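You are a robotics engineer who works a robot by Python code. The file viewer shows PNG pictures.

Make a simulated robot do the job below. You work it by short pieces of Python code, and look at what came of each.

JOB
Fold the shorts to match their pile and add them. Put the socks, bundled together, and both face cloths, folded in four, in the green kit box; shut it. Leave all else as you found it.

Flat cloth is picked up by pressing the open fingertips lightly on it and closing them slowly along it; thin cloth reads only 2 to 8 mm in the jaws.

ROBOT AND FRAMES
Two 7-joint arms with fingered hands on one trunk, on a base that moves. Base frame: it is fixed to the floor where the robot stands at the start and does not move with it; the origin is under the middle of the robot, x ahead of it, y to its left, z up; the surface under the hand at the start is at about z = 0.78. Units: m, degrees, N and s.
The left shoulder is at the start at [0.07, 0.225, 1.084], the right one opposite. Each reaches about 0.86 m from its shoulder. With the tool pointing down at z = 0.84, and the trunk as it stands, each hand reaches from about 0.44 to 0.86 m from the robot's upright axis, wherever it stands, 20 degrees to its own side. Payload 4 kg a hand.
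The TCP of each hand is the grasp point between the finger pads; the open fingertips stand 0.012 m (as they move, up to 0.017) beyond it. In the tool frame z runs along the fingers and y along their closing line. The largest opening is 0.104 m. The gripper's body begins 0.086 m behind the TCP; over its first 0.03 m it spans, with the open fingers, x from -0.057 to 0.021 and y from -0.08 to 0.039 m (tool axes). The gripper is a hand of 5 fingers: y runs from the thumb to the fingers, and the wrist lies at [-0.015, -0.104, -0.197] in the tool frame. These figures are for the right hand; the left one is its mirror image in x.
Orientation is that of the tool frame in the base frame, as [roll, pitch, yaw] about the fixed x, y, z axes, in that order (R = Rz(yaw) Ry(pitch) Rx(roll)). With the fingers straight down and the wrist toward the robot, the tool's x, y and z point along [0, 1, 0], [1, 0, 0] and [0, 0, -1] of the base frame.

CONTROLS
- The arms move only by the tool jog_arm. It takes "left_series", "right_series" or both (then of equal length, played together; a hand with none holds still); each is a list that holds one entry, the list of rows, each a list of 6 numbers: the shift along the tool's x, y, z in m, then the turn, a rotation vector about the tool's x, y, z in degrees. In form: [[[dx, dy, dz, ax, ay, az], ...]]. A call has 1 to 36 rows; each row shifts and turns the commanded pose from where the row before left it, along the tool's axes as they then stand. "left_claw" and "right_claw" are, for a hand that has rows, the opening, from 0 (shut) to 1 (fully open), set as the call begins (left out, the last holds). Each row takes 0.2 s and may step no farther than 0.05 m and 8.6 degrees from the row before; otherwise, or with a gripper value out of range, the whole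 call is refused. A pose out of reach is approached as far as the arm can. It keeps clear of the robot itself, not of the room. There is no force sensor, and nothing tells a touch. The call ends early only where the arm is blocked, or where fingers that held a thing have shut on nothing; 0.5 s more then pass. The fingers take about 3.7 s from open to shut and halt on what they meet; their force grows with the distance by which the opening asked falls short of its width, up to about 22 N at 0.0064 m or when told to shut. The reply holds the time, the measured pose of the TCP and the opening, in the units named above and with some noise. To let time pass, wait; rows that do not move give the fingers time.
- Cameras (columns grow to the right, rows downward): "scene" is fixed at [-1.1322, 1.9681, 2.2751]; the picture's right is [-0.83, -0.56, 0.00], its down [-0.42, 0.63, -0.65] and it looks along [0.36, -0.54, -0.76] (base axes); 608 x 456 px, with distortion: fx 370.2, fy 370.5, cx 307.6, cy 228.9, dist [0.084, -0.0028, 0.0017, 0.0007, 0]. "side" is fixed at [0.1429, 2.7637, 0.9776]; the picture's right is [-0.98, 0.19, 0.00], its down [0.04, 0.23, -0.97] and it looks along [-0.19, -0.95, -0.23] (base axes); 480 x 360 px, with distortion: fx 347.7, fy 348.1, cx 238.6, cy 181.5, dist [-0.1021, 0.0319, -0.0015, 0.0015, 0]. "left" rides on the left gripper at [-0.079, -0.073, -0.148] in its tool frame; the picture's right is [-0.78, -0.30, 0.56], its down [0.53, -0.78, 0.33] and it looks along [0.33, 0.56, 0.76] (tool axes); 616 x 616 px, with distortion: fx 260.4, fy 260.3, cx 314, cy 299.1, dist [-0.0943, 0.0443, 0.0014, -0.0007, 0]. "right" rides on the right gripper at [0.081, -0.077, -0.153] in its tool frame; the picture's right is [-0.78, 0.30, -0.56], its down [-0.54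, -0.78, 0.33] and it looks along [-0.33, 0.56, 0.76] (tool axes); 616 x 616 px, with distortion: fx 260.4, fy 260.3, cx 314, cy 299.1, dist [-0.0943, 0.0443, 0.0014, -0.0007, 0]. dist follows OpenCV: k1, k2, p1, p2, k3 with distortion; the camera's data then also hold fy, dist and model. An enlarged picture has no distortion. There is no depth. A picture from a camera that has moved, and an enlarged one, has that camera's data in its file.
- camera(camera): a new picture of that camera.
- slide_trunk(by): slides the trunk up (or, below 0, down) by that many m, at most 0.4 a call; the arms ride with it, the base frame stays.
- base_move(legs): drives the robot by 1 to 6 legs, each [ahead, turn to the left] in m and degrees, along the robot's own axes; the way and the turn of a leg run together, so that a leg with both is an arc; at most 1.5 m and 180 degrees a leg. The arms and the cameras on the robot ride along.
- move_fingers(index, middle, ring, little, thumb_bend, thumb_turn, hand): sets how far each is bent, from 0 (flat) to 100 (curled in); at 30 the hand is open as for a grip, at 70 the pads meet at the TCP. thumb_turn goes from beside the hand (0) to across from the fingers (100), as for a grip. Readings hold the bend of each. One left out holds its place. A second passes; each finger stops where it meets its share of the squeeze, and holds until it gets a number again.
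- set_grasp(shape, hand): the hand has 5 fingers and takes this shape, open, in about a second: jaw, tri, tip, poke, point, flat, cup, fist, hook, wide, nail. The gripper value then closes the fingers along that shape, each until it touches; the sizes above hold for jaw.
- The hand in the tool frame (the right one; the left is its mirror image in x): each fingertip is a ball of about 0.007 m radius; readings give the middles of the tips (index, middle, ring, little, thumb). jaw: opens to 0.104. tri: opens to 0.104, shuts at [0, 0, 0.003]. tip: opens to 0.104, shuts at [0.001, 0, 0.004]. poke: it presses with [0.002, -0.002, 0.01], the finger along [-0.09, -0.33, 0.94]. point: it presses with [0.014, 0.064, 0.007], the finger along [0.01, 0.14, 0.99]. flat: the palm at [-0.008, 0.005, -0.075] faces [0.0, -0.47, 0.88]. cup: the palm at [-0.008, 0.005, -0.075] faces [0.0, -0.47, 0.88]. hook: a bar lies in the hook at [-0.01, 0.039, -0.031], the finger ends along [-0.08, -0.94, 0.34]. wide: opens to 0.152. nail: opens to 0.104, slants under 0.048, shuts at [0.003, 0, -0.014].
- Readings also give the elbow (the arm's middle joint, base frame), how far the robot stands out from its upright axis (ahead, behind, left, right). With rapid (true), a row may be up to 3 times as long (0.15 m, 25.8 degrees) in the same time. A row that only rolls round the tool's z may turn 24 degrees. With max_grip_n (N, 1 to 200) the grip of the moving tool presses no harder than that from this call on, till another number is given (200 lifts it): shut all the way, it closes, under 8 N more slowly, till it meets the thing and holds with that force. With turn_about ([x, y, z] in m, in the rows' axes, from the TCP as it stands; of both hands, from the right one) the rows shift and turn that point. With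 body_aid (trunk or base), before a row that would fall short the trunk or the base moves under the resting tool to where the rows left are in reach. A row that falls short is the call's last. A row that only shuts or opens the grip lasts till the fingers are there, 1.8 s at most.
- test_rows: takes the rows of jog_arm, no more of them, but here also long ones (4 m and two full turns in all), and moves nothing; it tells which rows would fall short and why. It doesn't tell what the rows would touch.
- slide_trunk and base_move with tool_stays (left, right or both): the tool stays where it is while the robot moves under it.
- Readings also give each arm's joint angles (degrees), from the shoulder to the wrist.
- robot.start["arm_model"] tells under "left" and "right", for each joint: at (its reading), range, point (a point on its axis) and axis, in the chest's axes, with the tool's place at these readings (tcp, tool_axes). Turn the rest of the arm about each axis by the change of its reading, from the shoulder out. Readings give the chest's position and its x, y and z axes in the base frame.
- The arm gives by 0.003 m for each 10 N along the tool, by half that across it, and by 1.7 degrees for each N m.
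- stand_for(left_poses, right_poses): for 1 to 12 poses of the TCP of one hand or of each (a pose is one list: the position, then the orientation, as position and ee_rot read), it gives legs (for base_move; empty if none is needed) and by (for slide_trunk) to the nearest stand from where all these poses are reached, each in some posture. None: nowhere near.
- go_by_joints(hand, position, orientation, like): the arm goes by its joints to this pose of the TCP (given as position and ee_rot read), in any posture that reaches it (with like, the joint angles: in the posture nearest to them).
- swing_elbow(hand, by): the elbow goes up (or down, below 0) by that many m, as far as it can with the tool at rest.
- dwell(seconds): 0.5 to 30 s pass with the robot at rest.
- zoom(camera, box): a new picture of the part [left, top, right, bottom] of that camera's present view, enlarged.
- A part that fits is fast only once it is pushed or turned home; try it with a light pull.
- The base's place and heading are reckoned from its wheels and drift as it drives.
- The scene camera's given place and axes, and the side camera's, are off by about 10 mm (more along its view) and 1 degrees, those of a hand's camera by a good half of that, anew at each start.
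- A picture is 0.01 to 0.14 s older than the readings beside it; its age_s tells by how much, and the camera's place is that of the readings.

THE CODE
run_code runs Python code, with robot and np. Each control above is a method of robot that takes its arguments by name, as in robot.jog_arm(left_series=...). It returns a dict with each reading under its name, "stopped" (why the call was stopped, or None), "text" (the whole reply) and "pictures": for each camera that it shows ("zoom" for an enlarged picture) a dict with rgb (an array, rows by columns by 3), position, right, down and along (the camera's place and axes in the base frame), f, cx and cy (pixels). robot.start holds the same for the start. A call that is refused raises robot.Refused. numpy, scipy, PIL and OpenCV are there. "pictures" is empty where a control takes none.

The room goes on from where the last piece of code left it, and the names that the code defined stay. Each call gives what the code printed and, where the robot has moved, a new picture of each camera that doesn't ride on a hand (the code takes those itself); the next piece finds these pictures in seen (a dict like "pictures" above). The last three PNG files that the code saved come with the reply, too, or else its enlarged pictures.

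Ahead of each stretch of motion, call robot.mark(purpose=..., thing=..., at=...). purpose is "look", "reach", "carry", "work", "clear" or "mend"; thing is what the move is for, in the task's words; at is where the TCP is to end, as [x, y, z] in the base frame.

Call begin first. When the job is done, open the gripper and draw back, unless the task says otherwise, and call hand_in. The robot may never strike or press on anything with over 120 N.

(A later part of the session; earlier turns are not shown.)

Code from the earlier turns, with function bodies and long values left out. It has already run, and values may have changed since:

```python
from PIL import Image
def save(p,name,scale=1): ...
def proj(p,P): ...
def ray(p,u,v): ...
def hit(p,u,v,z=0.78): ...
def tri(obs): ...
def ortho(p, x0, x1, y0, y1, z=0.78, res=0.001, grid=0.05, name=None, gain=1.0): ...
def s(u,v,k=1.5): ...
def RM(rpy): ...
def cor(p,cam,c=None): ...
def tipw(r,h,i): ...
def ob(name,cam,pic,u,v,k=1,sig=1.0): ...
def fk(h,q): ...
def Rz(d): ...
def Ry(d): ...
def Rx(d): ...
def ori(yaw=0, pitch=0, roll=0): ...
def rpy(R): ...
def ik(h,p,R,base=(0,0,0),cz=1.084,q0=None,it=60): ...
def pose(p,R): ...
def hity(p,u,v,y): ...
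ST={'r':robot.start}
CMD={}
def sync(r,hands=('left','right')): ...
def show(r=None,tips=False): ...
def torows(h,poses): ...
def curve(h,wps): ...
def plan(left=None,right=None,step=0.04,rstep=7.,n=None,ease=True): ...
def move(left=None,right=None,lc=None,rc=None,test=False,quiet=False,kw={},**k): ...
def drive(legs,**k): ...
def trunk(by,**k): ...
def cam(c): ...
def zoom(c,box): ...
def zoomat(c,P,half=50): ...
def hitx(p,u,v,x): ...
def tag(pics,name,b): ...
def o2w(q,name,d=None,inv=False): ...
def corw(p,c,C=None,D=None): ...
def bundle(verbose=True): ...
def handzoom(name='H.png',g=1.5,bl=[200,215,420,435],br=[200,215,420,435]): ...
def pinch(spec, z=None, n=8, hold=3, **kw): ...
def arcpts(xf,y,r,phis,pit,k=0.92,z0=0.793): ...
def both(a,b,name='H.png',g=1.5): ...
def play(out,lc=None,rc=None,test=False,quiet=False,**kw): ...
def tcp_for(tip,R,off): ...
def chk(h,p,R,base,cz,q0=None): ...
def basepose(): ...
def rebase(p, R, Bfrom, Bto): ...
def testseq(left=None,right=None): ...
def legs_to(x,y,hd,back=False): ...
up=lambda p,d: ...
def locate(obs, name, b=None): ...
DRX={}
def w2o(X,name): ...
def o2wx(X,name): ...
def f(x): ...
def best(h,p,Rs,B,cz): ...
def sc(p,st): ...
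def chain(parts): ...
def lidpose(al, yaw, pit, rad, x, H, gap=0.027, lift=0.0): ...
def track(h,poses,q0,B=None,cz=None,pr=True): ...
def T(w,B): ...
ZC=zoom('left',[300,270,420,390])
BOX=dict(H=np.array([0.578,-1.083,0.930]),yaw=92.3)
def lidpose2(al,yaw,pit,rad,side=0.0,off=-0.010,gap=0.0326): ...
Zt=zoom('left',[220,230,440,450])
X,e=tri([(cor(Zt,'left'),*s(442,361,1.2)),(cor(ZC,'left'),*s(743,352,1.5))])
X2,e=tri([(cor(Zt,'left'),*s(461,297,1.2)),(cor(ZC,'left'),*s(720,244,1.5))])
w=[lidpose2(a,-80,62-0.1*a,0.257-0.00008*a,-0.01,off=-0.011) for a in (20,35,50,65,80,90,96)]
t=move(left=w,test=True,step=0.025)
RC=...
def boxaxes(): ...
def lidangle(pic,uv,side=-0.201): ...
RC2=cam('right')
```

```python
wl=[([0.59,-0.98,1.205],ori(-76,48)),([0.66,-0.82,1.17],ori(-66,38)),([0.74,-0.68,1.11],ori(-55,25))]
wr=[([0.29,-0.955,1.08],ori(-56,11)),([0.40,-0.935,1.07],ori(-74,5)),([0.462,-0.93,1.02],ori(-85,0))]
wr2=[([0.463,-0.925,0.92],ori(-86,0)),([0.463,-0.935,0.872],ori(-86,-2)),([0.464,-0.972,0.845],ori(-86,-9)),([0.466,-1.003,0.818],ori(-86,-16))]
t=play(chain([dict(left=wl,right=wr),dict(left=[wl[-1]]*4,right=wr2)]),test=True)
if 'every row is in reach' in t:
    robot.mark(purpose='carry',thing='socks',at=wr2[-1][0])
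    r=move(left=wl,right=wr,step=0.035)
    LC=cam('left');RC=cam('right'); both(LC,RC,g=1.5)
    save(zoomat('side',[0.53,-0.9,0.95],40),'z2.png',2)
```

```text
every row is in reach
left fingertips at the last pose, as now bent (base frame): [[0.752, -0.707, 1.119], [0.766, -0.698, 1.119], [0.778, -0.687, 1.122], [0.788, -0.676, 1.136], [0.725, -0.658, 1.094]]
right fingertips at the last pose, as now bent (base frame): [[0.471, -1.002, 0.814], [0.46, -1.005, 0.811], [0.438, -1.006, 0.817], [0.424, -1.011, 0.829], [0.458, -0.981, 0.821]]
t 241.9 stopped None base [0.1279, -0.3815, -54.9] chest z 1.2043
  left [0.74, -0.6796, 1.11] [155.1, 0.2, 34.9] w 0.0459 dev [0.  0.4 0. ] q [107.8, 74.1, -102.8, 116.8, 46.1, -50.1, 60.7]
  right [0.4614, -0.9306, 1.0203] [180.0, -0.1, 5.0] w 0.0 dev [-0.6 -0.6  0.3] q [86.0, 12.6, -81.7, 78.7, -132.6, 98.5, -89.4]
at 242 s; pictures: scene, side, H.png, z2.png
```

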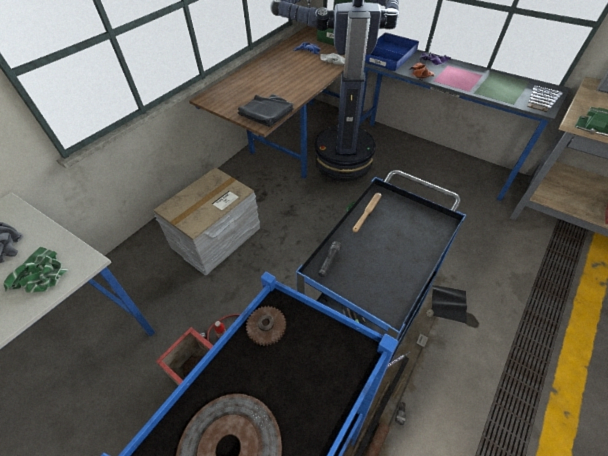

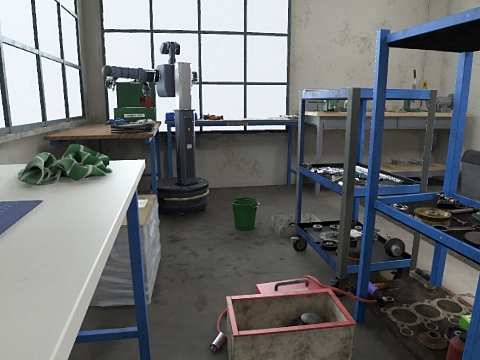

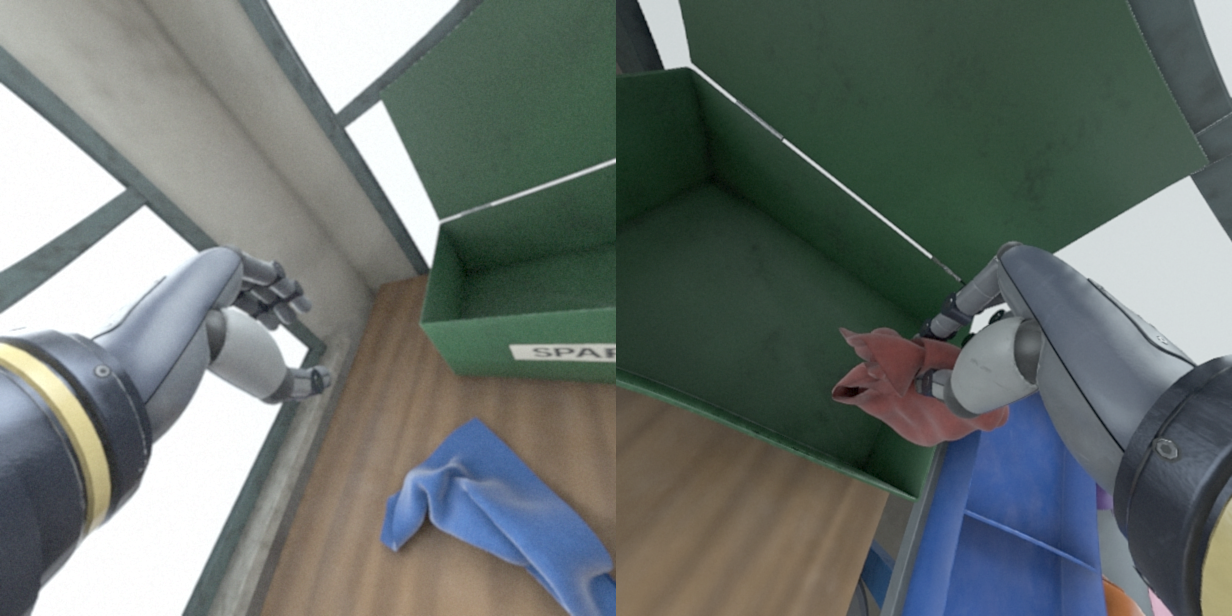

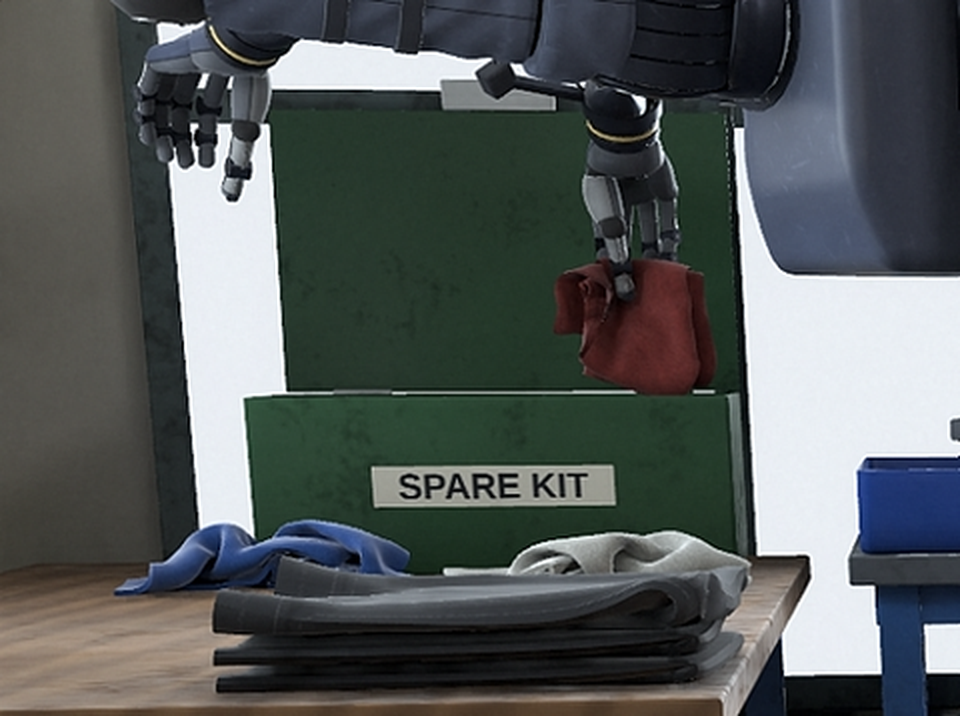

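```python
wr2=[([0.464,-0.918,0.93],ori(-86,0)),([0.464,-0.925,0.873],ori(-86,-1)),([0.465,-0.962,0.848],ori(-86,-7)),([0.467,-0.992,0.820],ori(-86,-12))]
r=move(right=wr2,step=0.016,quiet=True); show(tips=True)
LC=cam('left');RC=cam('right'); both(LC,RC,g=1.8)
```

```text
t 246.1 stopped None base [0.1279, -0.3815, -54.9] chest z 1.2042
  left [0.7399, -0.6795, 1.11] [155.1, 0.2, 34.9] w 0.0459 dev [-0.1  0.5  0. ] q [107.8, 74.1, -102.8, 116.8, 46.1, -50.0, 60.7]
     [52.0, 52.0, 52.0, 52.0, 53.0, 100.0] [[-0.0067, 0.031, 0.0043], [0.0107, 0.0306, 0.0032], [0.0269, 0.0316, 0.0005], [0.0425, 0.0324, -0.0129], [0.0001, -0.0307, 0.0023]]
  right [0.4664, -0.9916, 0.8204] [-167.8, -0.2, 4.2] w 0.0 dev [-0.6  0.4  0.4] q [71.2, 4.7, -84.4, 42.6, -130.2, 71.4, -104.0]
     [71.0, 70.0, 71.0, 72.0, 62.0, 100.0] [[0.0046, -0.0013, 0.0032], [-0.0058, 0.0033, 0.0052], [-0.0277, 0.0025, 0.0013], [-0.0416, 0.0026, -0.0122], [-0.0086, -0.0228, 0.0029]]
at 248 s; pictures: scene, side, H.png
```

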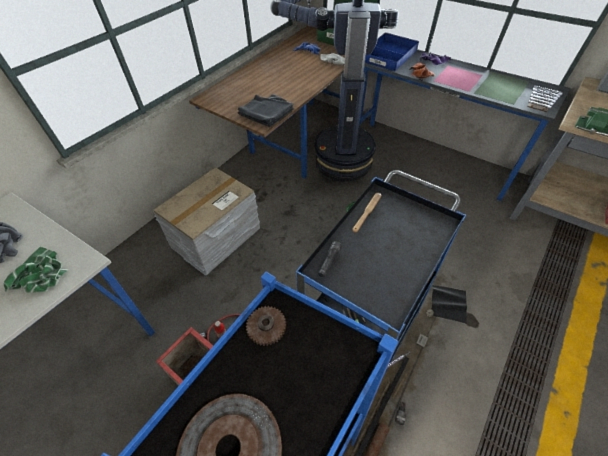

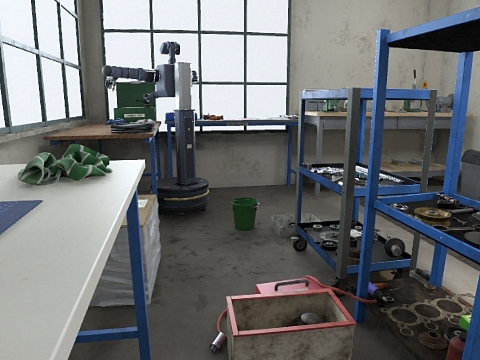

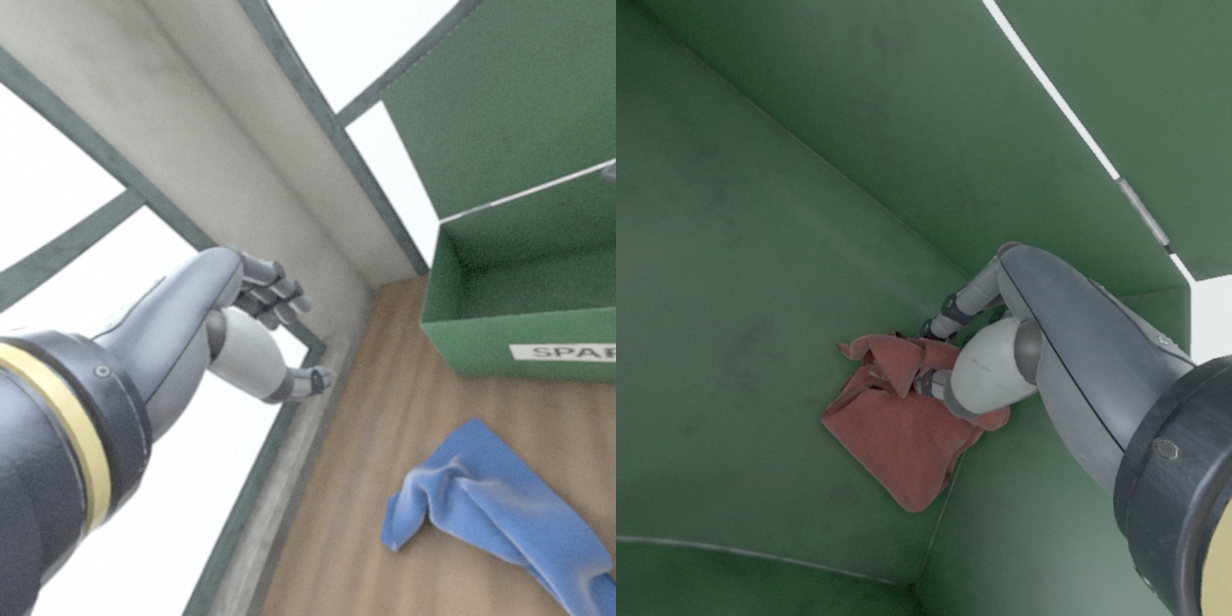

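```python
q=CMD['right'][0].copy()
o=chain([dict(right=[(q+[0,-0.002,0.002],None),(q+[0,-0.004,0.008],None)],n=6,ease=False),dict(right=[(q+[0,-0.004,0.06],ori(-86,-8)),([0.465,-0.97,1.0],ori(-82,0))],step=0.025)])
robot.mark(purpose='clear',thing='socks',at=[0.465,-0.97,1.0])
r=play(o,rc=0.5)
RC=cam('right'); both(zoom('right',[160,300,400,540]),RC,g=1.8)
ortho(cor(RC,'right'),0.34,0.8,-1.12,-0.8,z=0.80,res=0.0006,gain=1.8,name='oR.png');
```

```text
t 251.6 stopped None base [0.1279, -0.3815, -54.9] chest z 1.2041
  left [0.7399, -0.6797, 1.1101] [155.1, 0.2, 34.9] w 0.0459 dev [-0.1  0.3  0.1] q [107.9, 74.1, -102.8, 116.8, 46.1, -50.1, 60.7]
  right [0.4651, -0.9696, 1.0006] [180.0, 0.0, 8.2] w 0.0519 dev [0.1 0.4 0.6] q [85.5, 13.6, -83.8, 72.4, -132.6, 90.1, -95.9]
at 252 s; pictures: scene, side, H.png, oR.png
```

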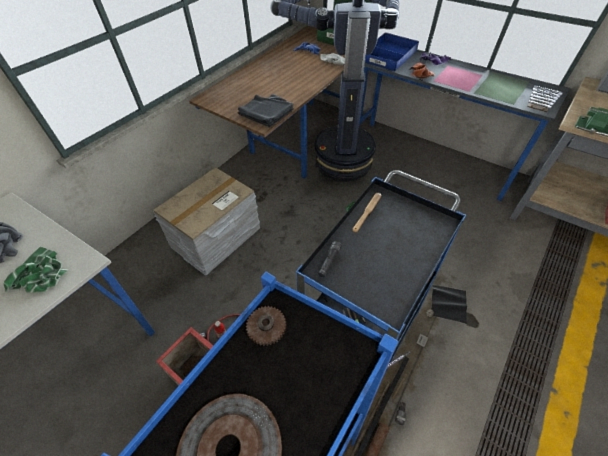

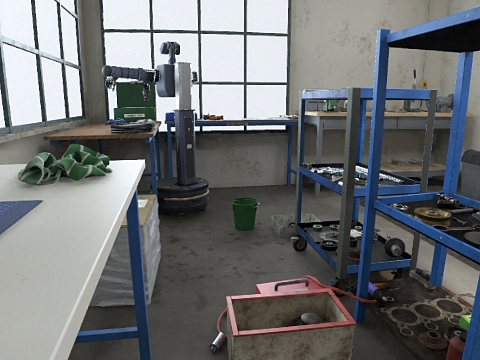

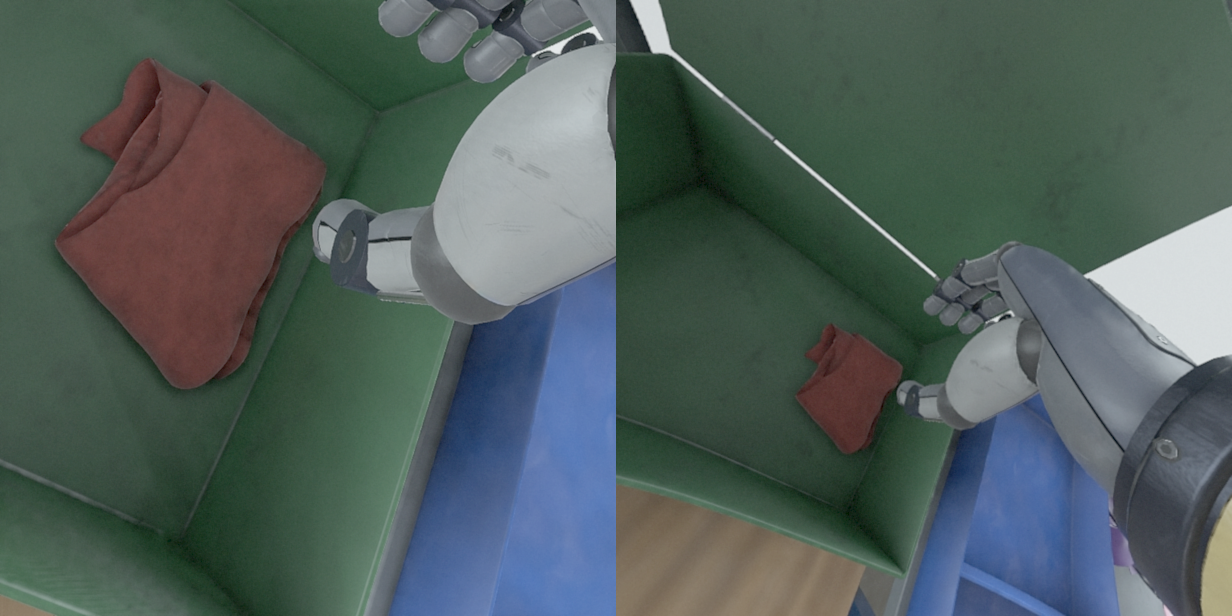

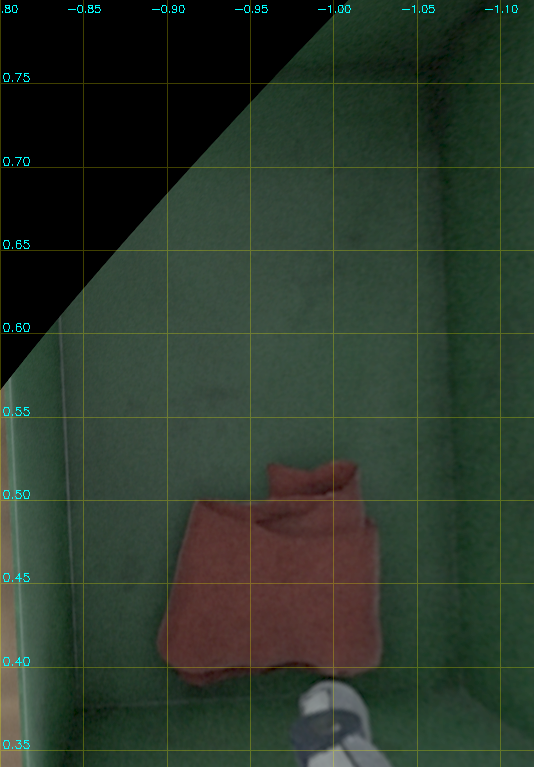

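```python
ZF=zoom('scene',[425,45,545,135]); save(ZF,'z1.png',2)
ZFs=zoom('side',[195,100,305,140]); save(ZFs,'z2.png',2)
ortho(cor(ZF,'scene'),-1.2,-0.1,-1.2,-0.6,z=0.807,res=0.001,gain=1.0,name='oS.png');
```

```text
at 252 s; pictures: z1.png, z2.png, oS.png
```

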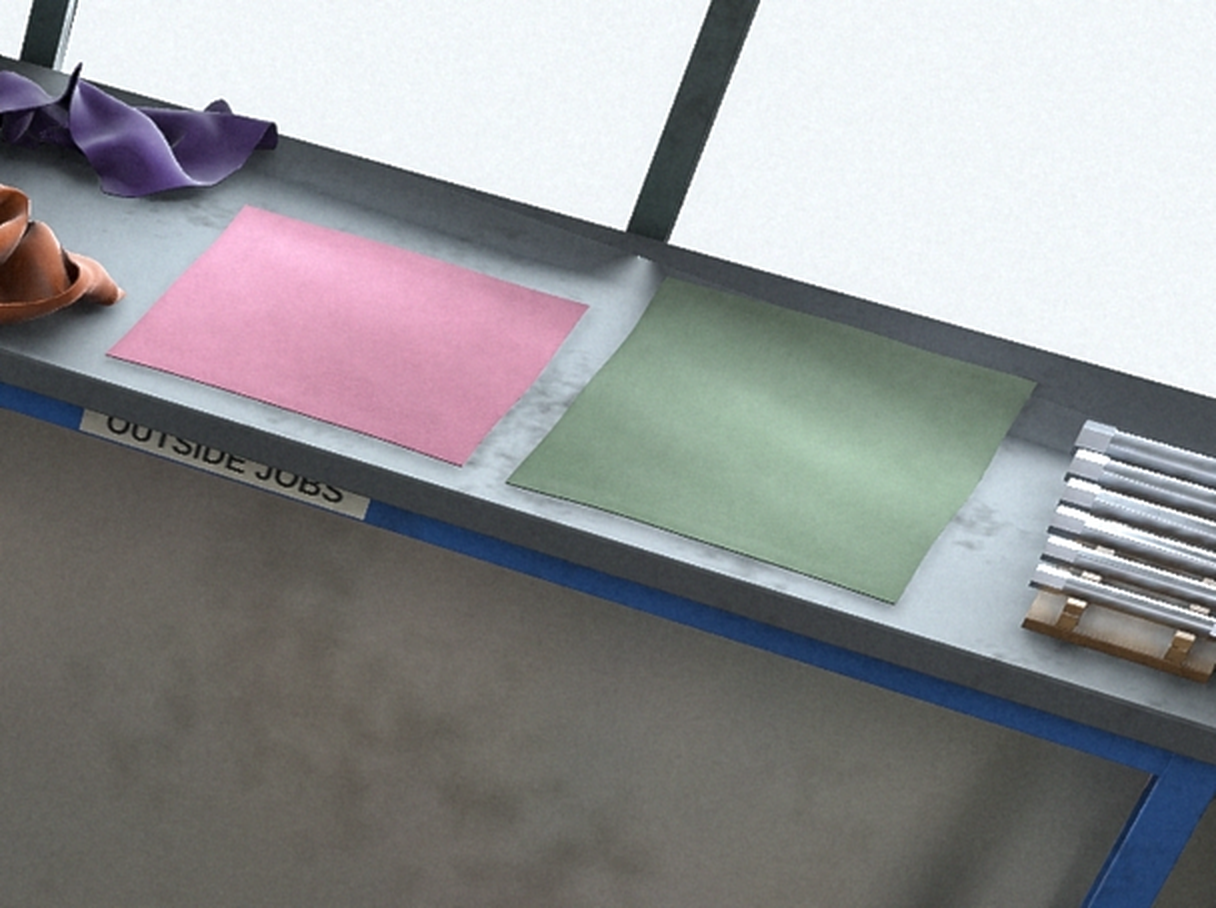

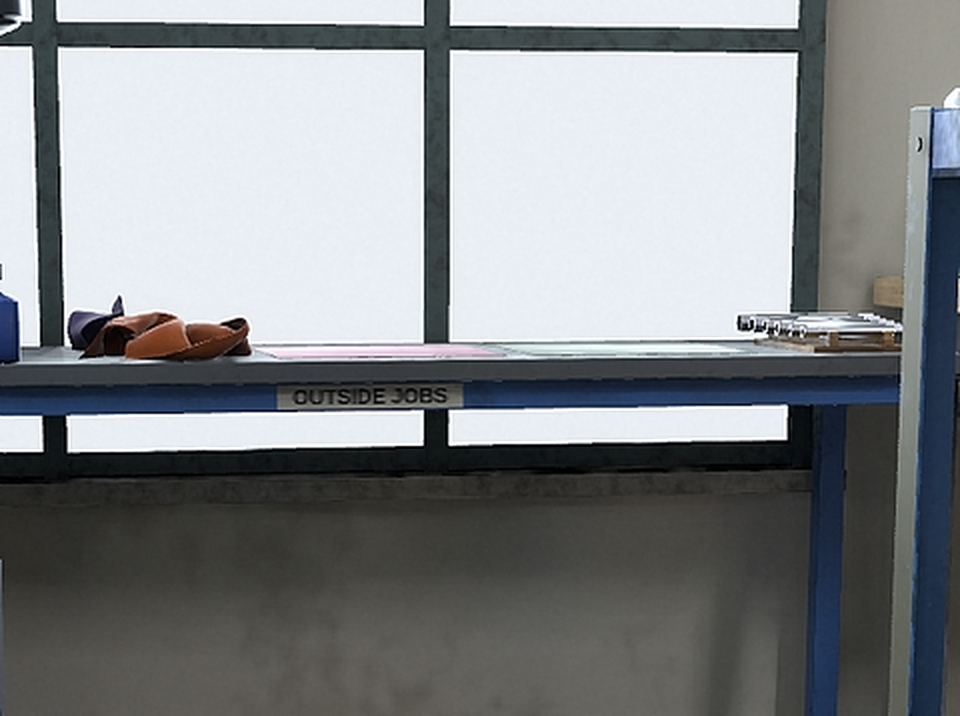

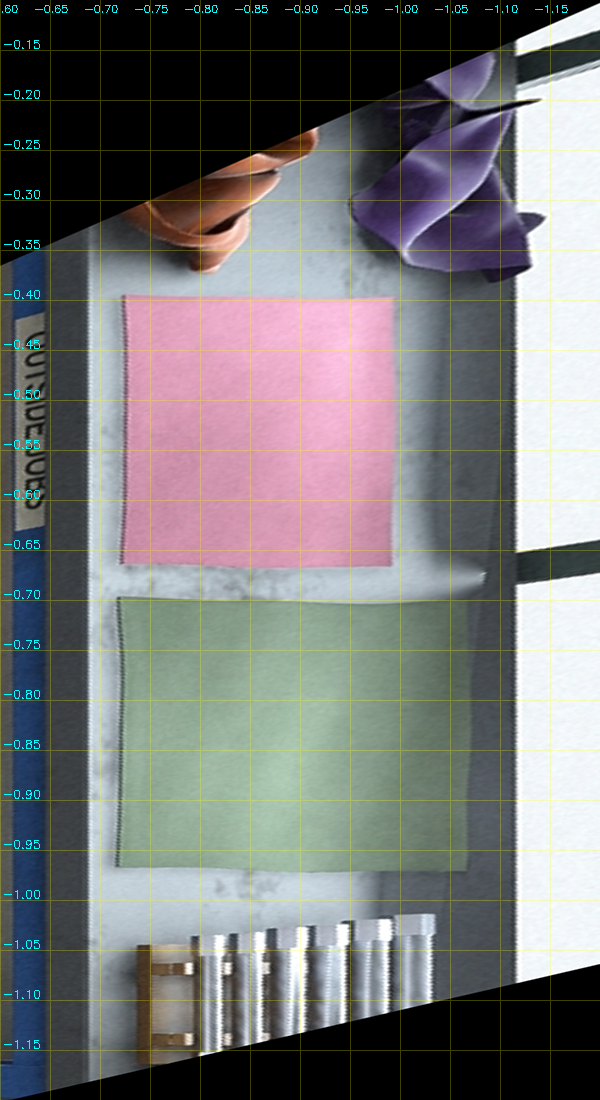

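```python
Bn=basepose()
def relp(f,l,z,yaw=0,pit=0,B=None):
    B=basepose() if B is None else B
    return Rz(B[2])@np.array([f,l,0])+[B[0],B[1],z], ori(B[2]+yaw,pit)
wl=[relp(0.55,0.262,1.02,0,3)]; wr=[relp(0.55,0.03,1.02,0,3)]
t=move(left=wl,right=wr,test=True)
tgt=w2o([-0.68,-0.30,0],'sC'); hd=-90-np.degrees(DRX['sC'][2]); lg=legs_to(tgt[0],tgt[1],hd,back=True); print(tgt,lg)
if 'every row is in reach' in t:
    robot.mark(purpose='reach',thing='pink face cloth',at=w2o([-0.42,-0.85,1.02],'sC').tolist())
    r=move(left=wl,right=wr,lc=0.55,rc=0.55); print(r['left_elbow'],r['right_elbow'],r['stands out'])
    r=drive(lg)
    LD=cam('left');RD=cam('right'); both(LD,RD,g=1.1)
```

```text
every row is in reach
left fingertips at the last pose, as now bent (base frame): [[0.674, -0.709, 1.018], [0.687, -0.699, 1.018], [0.7, -0.689, 1.021], [0.713, -0.682, 1.035], [0.643, -0.654, 1.015]]
right fingertips at the last pose, as now bent (base frame): [[0.494, -0.838, 1.018], [0.481, -0.847, 1.018], [0.468, -0.857, 1.022], [0.456, -0.866, 1.034], [0.451, -0.786, 1.016]]
[-0.6594 -0.3539  0.    ] [[0, 52.75175237449457], [-0.7890769946897557, 0], [0, -85.49389059500879]]
t 253.1 stopped None base [0.1279, -0.3815, -54.9] chest z 1.2045
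  left [0.6601, -0.6795, 1.0195] [177.0, 0.1, 35.1] w 0.0561 dev [-0.3  0.7 -0.5] q [103.2, 63.4, -104.5, 117.0, 59.1, -62.8, 62.8]
  right [0.4702, -0.8132, 1.0202] [176.8, -0.1, 35.5] w 0.0561 dev [-0.6  0.8  0.2] q [85.7, 15.3, -84.0, 101.7, -133.3, 91.6, -96.7]
[0.681, -0.276, 1.237] [0.117, -0.871, 1.182] [0.62, 0.27, 0.58, 0.35]
t 263.5 stopped None base [-0.6761, -0.3435, -86.0] chest z 1.2045
  left [-0.3749, -0.8735, 1.0205] [177.0, 0.1, 3.9] w 0.0561 dev [0. 0. 0.] q [104.2, 63.3, -105.6, 116.9, 59.4, -62.3, 62.8]
  right [-0.6068, -0.8892, 1.0205] [177.0, 0.0, 3.9] w 0.0561 dev [0. 0. 0.] q [85.8, 15.0, -84.0, 101.4, -133.0, 91.8, -96.5]
at 264 s; pictures: scene, side, H.png
```

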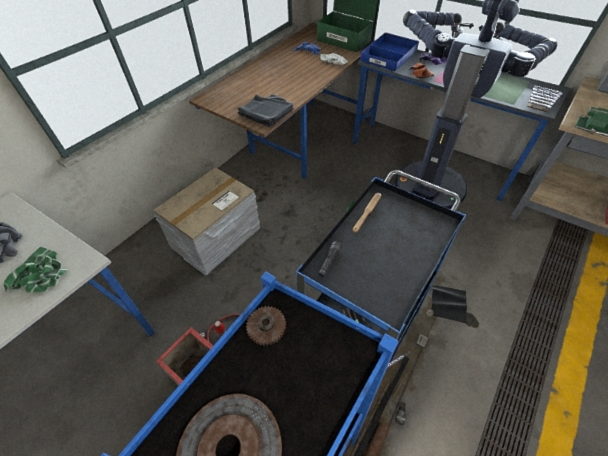

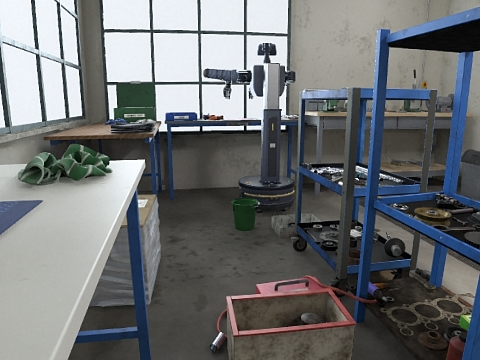

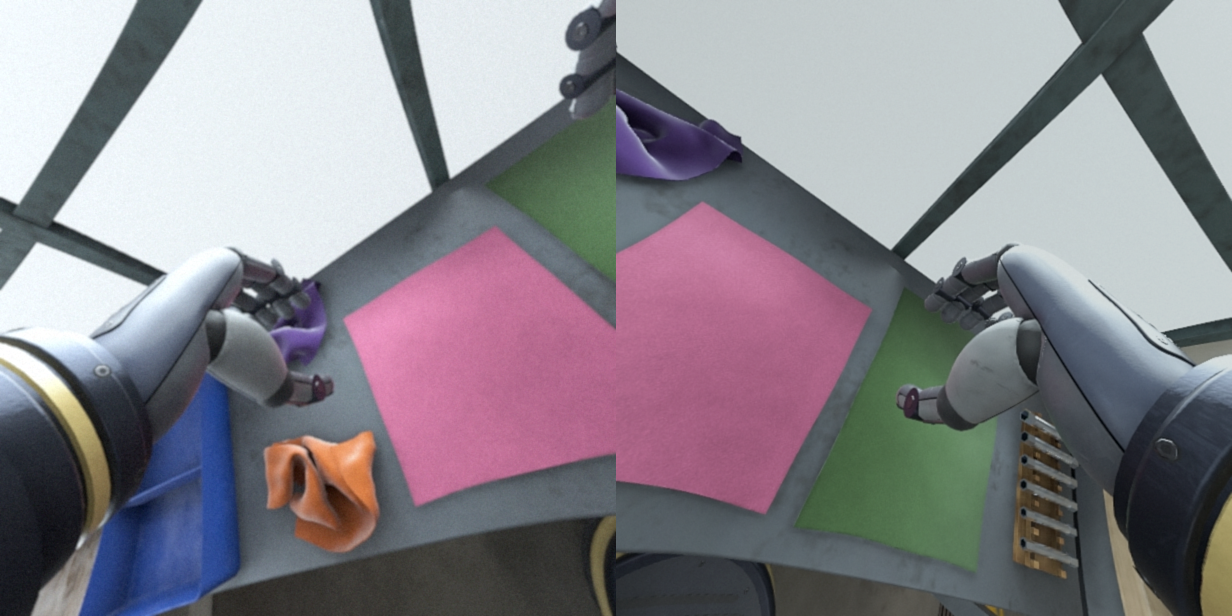

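```python
Lc,Rc=cor(LD,'left'),cor(RD,'right')
for a,b in [((344,319),(702-616,201)),((495,226),(871-616,312)),((486,184),(905-616,287))]:
    print(tri([(Lc,*a),(Rc,*b)]))
zb=0.805
C={'pBL':hit(Lc,344,319,zb),'pBR':hit(Rc,871-616,312,zb),'pFL':hit(Lc,417,505,zb),'pFR':hit(Rc,766-616,515,zb),'gBL':hit(Rc,905-616,287,zb),'gFL':hit(Rc,795-616,526,zb),'gFR':hit(Rc,978-616,572,zb)}
for k,v in C.items(): print(k,v)
a=ortho(Lc,-1.0,-0.25,-1.17,-0.7,z=zb,res=0.0008); b=ortho(Rc,-1.0,-0.25,-1.17,-0.7,z=zb,res=0.0008,gain=1.2)
Image.fromarray(np.hstack([a,b])).save('oH.png')
```

```text
(array([-0.3312, -0.9945,  0.812 ]), [0.2504879534507548, 0.32641169646926715])
(array([-0.5956, -1.0133,  0.8009]), [2.185436166915697, 1.9060813741049667])
(array([-0.6222, -1.082 ,  0.8142]), [0.0831007913467387, 0.07225712392369184])
pBL [-0.3288 -0.9981  0.805 ]
pBR [-0.5955 -1.0076  0.805 ]
pFL [-0.3427 -0.7318  0.805 ]
pFR [-0.6099 -0.7446  0.805 ]
gBL [-0.6245 -1.0891  0.805 ]
gFL [-0.6425 -0.7439  0.805 ]
gFR [-0.9116 -0.7602  0.805 ]
at 264 s; pictures: oH.png
```

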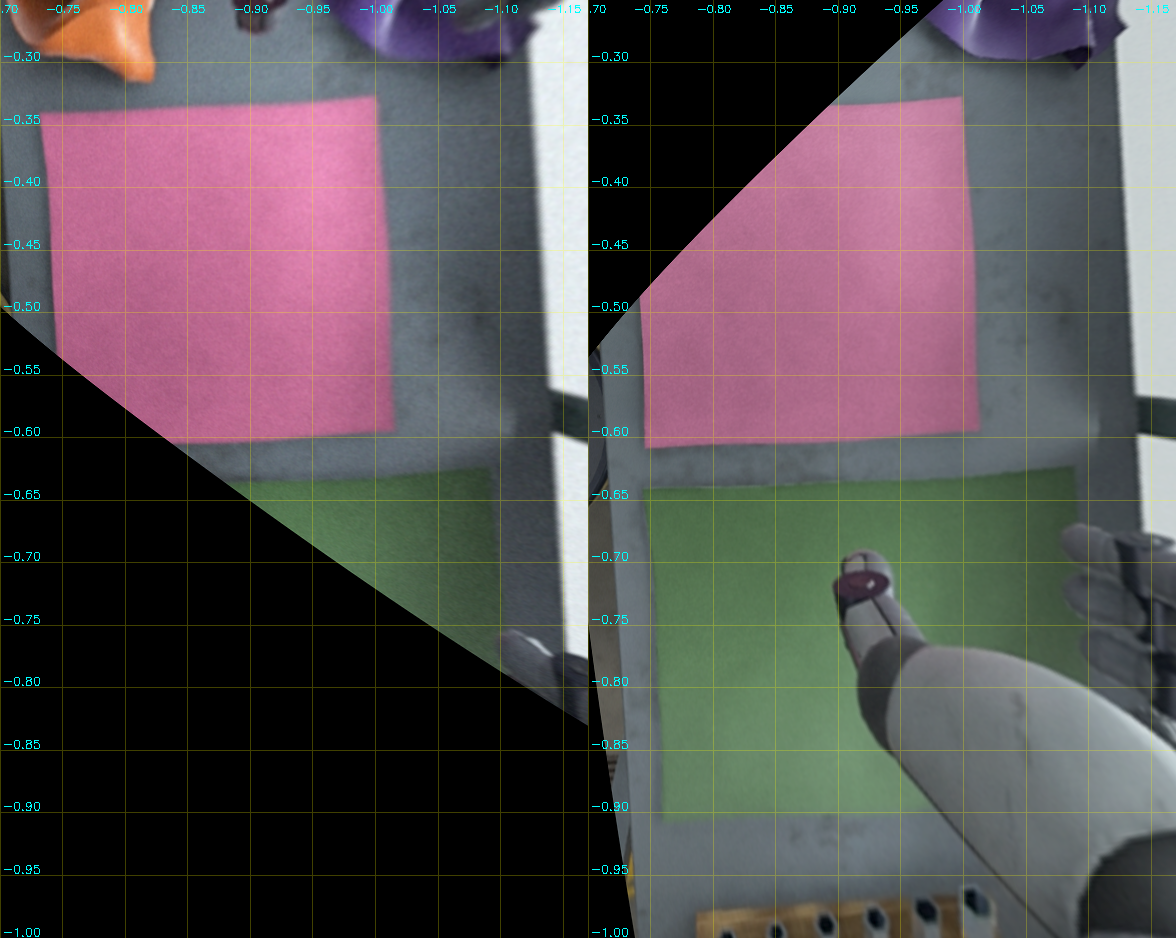

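```python
YB=-87.3
pl=np.array([-0.364,-0.870,0.821]); pr=np.array([-0.574,-0.878,0.821])
robot.mark(purpose='reach',thing='pink face cloth',at=pl.tolist())
r=move(left=[(up(pl,0.06),ori(YB,1)),(up(pl,0.012),None),(pl,None)],right=[(up(pr,0.06),ori(YB,1)),(up(pr,0.012),None),(pr,None)],step=0.028,lc=0.62,rc=0.62,quiet=True); show()
LD2=cam('left');RD2=cam('right'); both(LD2,RD2,g=1.1)
```

```text
t 265.8 stopped None base [-0.6761, -0.3435, -86.0] chest z 1.2038
  left [-0.3643, -0.8694, 0.8211] [179.1, 0.1, 2.8] w 0.0654 dev [-0.3  0.6  0.1] q [80.9, 57.7, -113.0, 105.5, 33.0, -44.7, 77.6]
  right [-0.5737, -0.8781, 0.8209] [178.9, 0.1, 3.0] w 0.0639 dev [ 0.3 -0.1 -0.1] q [69.0, 7.2, -97.9, 86.8, -149.5, 77.8, -87.7]
at 266 s; pictures: scene, side, H.png
```

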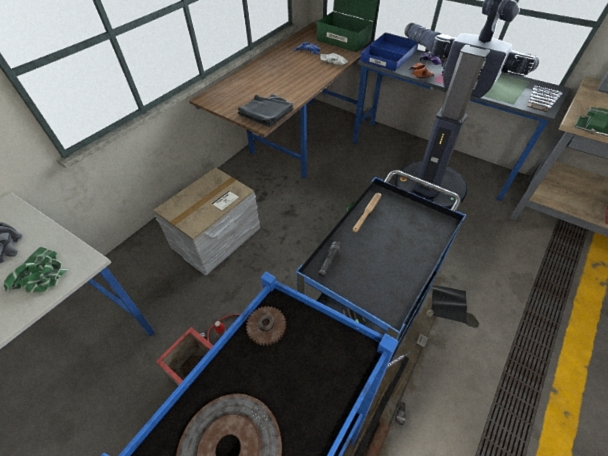

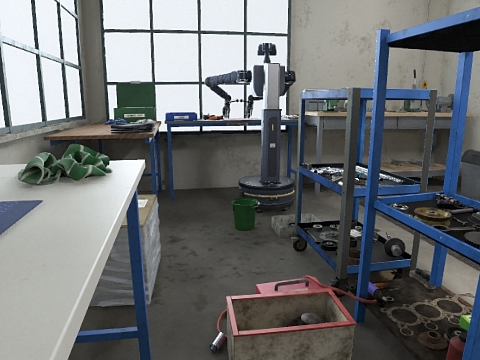

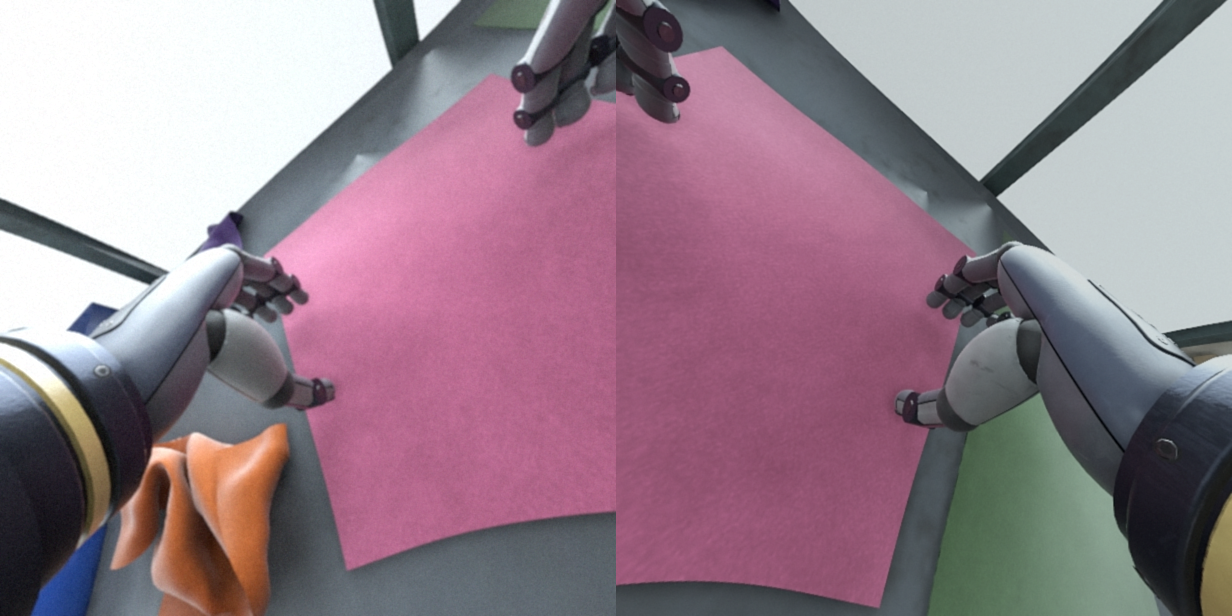

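```python
import inspect
show()
```

```text
t 265.8 stopped None base [-0.6761, -0.3435, -86.0] chest z 1.2038
  left [-0.3643, -0.8694, 0.8211] [179.1, 0.1, 2.8] w 0.0654 dev [-0.3  0.6  0.1] q [80.9, 57.7, -113.0, 105.5, 33.0, -44.7, 77.6]
  right [-0.5737, -0.8781, 0.8209] [178.9, 0.1, 3.0] w 0.0639 dev [ 0.3 -0.1 -0.1] q [69.0, 7.2, -97.9, 86.8, -149.5, 77.8, -87.7]
at 266 s; pictures: none, as the robot has not moved
```

```python
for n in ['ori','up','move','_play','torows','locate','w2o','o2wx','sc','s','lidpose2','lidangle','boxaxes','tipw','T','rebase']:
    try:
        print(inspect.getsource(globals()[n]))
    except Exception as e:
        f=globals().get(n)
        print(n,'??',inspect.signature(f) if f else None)
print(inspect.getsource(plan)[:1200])
a=cam('left');b=cam('right'); both(a,b,'H.png')
z=zoomat('scene',[-0.6,-0.88,0.8],60); save(z,'Z.png')
```

```text
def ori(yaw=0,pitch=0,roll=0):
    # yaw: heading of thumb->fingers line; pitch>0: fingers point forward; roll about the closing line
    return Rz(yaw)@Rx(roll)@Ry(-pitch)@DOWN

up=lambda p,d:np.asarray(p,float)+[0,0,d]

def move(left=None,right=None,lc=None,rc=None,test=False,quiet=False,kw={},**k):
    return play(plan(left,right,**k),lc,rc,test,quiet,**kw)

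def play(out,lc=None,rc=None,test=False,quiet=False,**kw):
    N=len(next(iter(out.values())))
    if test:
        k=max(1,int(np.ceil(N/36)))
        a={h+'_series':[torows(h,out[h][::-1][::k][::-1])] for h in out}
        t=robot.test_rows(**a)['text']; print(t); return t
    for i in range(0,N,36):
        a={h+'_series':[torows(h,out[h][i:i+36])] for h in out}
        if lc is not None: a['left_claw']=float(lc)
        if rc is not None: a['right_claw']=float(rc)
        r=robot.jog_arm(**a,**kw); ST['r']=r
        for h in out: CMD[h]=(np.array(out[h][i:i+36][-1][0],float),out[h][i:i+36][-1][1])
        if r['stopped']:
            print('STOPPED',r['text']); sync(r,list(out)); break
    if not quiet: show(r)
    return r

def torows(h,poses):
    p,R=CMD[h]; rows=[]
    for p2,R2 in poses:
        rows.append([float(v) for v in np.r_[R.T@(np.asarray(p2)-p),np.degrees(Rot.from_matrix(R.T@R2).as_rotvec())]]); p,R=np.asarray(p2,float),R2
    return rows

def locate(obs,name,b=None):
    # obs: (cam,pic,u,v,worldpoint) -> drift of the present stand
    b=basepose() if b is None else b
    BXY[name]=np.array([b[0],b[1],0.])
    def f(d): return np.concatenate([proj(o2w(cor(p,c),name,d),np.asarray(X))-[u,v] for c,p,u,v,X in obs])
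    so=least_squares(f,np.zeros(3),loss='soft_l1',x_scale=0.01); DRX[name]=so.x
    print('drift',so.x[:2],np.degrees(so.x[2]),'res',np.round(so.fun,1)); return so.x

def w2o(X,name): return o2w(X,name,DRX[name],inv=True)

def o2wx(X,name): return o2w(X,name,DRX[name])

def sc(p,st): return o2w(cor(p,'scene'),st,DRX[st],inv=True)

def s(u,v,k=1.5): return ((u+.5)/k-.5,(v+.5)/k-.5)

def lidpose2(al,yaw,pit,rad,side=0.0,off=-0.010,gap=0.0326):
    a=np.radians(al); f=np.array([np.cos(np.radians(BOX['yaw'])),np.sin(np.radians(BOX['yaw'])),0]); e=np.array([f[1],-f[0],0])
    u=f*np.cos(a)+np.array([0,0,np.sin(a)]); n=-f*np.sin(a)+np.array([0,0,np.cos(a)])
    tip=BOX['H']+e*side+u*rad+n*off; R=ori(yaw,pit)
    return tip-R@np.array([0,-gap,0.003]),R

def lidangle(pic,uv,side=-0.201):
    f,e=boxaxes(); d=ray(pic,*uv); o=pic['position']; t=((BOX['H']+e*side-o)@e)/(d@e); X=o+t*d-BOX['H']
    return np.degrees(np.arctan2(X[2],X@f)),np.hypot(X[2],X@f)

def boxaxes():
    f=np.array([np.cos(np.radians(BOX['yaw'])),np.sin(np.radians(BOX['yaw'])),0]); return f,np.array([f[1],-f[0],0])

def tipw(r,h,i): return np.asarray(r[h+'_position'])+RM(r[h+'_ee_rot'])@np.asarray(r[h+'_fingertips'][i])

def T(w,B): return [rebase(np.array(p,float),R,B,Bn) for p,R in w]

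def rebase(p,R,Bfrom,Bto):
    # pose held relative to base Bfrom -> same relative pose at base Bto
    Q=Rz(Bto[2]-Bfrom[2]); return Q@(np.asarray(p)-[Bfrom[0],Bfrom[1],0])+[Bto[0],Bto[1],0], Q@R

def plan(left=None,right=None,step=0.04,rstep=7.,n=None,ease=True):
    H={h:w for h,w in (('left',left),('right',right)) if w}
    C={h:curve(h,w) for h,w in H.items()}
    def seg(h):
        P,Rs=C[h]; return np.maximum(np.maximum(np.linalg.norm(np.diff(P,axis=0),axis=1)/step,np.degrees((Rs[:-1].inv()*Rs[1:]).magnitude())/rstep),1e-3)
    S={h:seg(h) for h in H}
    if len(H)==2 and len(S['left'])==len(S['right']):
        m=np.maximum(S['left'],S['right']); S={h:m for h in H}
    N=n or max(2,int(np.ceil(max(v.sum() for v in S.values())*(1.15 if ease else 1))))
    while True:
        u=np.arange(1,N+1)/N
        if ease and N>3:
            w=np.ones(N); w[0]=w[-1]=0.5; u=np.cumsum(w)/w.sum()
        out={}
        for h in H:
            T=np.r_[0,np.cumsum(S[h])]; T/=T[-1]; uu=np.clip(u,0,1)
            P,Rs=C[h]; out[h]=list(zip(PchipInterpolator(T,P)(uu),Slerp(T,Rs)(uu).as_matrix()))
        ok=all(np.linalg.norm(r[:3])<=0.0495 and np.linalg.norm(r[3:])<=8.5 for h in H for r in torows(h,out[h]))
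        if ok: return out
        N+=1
at 266 s; pictures: H.png, Z.png
```

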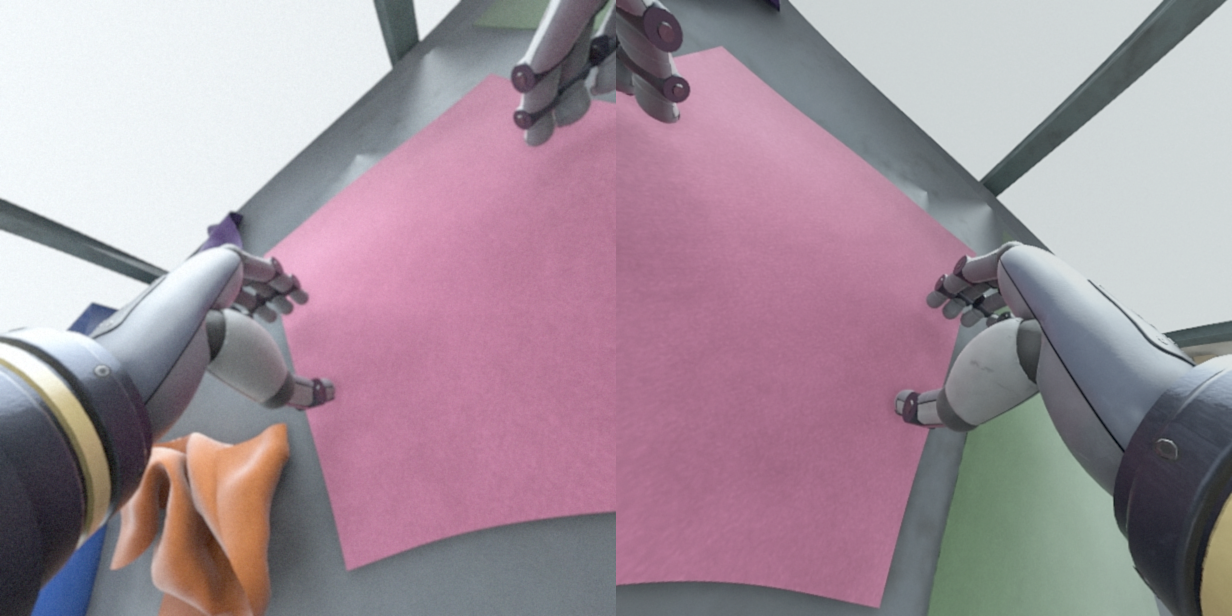

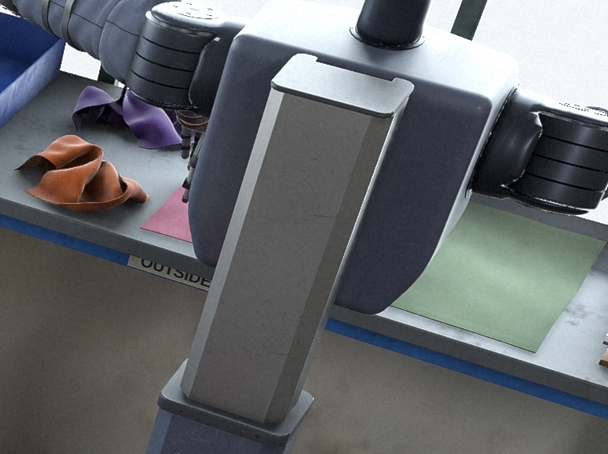

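```python
A=cor(a,'left');Bq=cor(b,'right')
print(tri([(A,492,74),(Bq,974-616,256)]))
print(tri([(A,268,257),(Bq,722-616,47)]))
for z in (0.80,0.805,0.81):
    print(z,hit(A,492,74,z),hit(A,348,570,z),hit(Bq,106,47,z),hit(Bq,262,606,z))
for n in ('LD','RD','LD2','RD2'):
    print(n, globals()[n]['position'] if isinstance(globals().get(n),dict) else None)
both(LD,RD,'H0.png')
```

```text
(array([-0.5983, -1.019 ,  0.7958]), [2.3619299820638284, 1.8100334000852334])
(array([-0.3346, -0.9908,  0.8074]), [1.66864223399524, 2.6418256321346054])
0.8 [-0.5959 -1.0168  0.8   ] [-0.3385 -0.7307  0.8   ] [-0.3256 -1.0027  0.8   ] [-0.6113 -0.745   0.8   ]
0.805 [-0.5919 -1.0103  0.805 ] [-0.3417 -0.7322  0.805 ] [-0.3308 -0.9966  0.805 ] [-0.608  -0.7465  0.805 ]
0.81 [-0.5879 -1.0037  0.81  ] [-0.3449 -0.7337  0.81  ] [-0.336  -0.9905  0.81  ] [-0.6047 -0.748   0.81  ]
LD [-0.459  -0.7982  1.1647]
RD [-0.5303 -0.7994  1.1688]
LD2 [-0.4467 -0.7977  0.9679]
RD2 [-0.4951 -0.7947  0.9719]
at 266 s; pictures: H0.png
```

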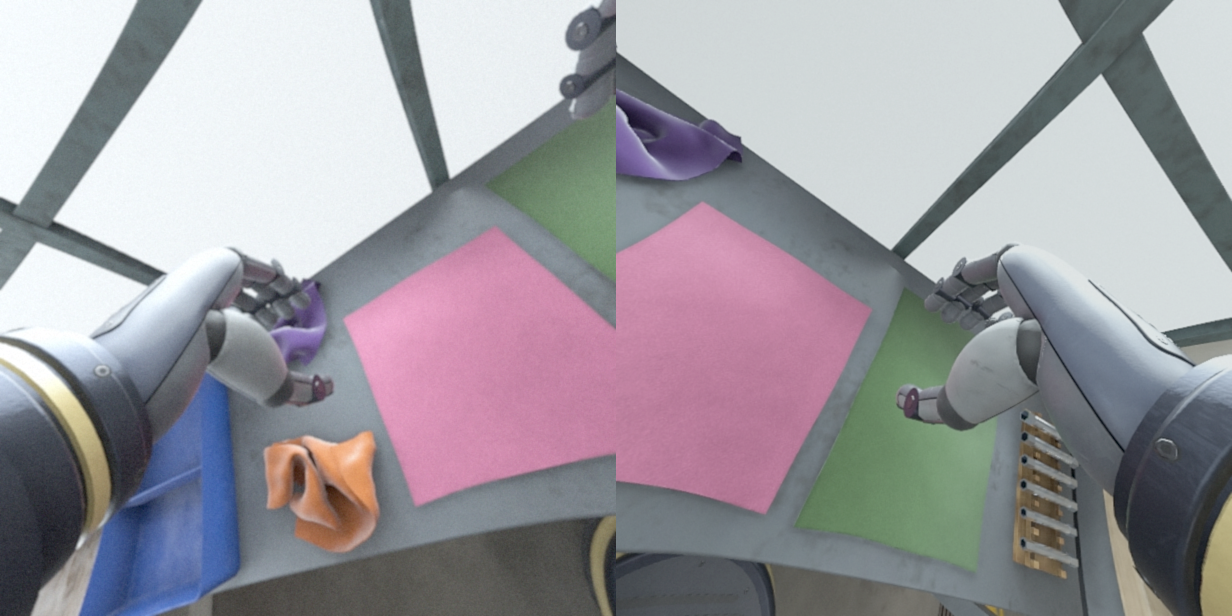

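```python
LDc=cor(LD,'left');RDc=cor(RD,'right')
print('FL',tri([(LDc,417,505),(A,348,570)]))
print('FR',tri([(RDc,767-616,514),(Bq,262,606)]))
print('BR',tri([(LDc,495,226),(A,492,74),(RDc,870-616,309)]))
print('BL',tri([(LDc,345,319),(Bq,106,47),(RDc,702-616,201)]))
```

```text
FL (array([-0.3431, -0.7324,  0.8069]), [0.4442902759117158, 0.9833982114630667])
FR (array([-0.6114, -0.7448,  0.7998]), [0.15121972439420447, 0.3358502914703837])
BR (array([-0.593 , -1.0129,  0.8039]), [1.375884372731608, 0.8236110020874332, 0.9580928433667213])
BL (array([-0.3288, -0.9983,  0.8041]), [0.7811025443492665, 1.8914421917869872, 1.9480848647879265])
at 266 s; pictures: none, as the robot has not moved
```

```python
robot.mark(purpose='reach',thing='pink face cloth',at=[-0.364,-0.870,0.812])
pl2=np.array([*pl[:2],0.812]); pr2=np.array([*pr[:2],0.812])
r=move(left=[(pl2,None)],right=[(pr2,None)],n=3,quiet=True); show(r,tips=True)
```

```text
t 266.8 stopped None base [-0.6761, -0.3435, -86.0] chest z 1.2038
  left [-0.364, -0.87, 0.8124] [179.1, 0.1, 2.8] w 0.0654 dev [0.  0.  0.4] q [79.6, 57.2, -112.8, 104.5, 31.9, -44.1, 78.3]
     [45.0, 45.0, 46.0, 45.0, 45.0, 100.0] [[-0.0056, 0.0395, 0.0033], [0.0104, 0.0387, 0.0045], [0.0261, 0.0391, -0.0004], [0.0414, 0.0422, -0.0121], [-0.0001, -0.0402, 0.0035]]
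  right [-0.5739, -0.8774, 0.8119] [179.0, 0.1, 3.0] w 0.0639 dev [ 0.1  0.6 -0.1] q [68.2, 7.1, -98.5, 86.0, -150.2, 76.9, -87.4]
     [45.0, 45.0, 46.0, 45.0, 46.0, 100.0] [[0.0063, 0.0389, 0.0034], [-0.011, 0.0393, 0.0038], [-0.026, 0.0392, 0.0002], [-0.0428, 0.0419, -0.0117], [-0.0005, -0.0397, 0.0031]]
at 267 s; pictures: scene, side
```

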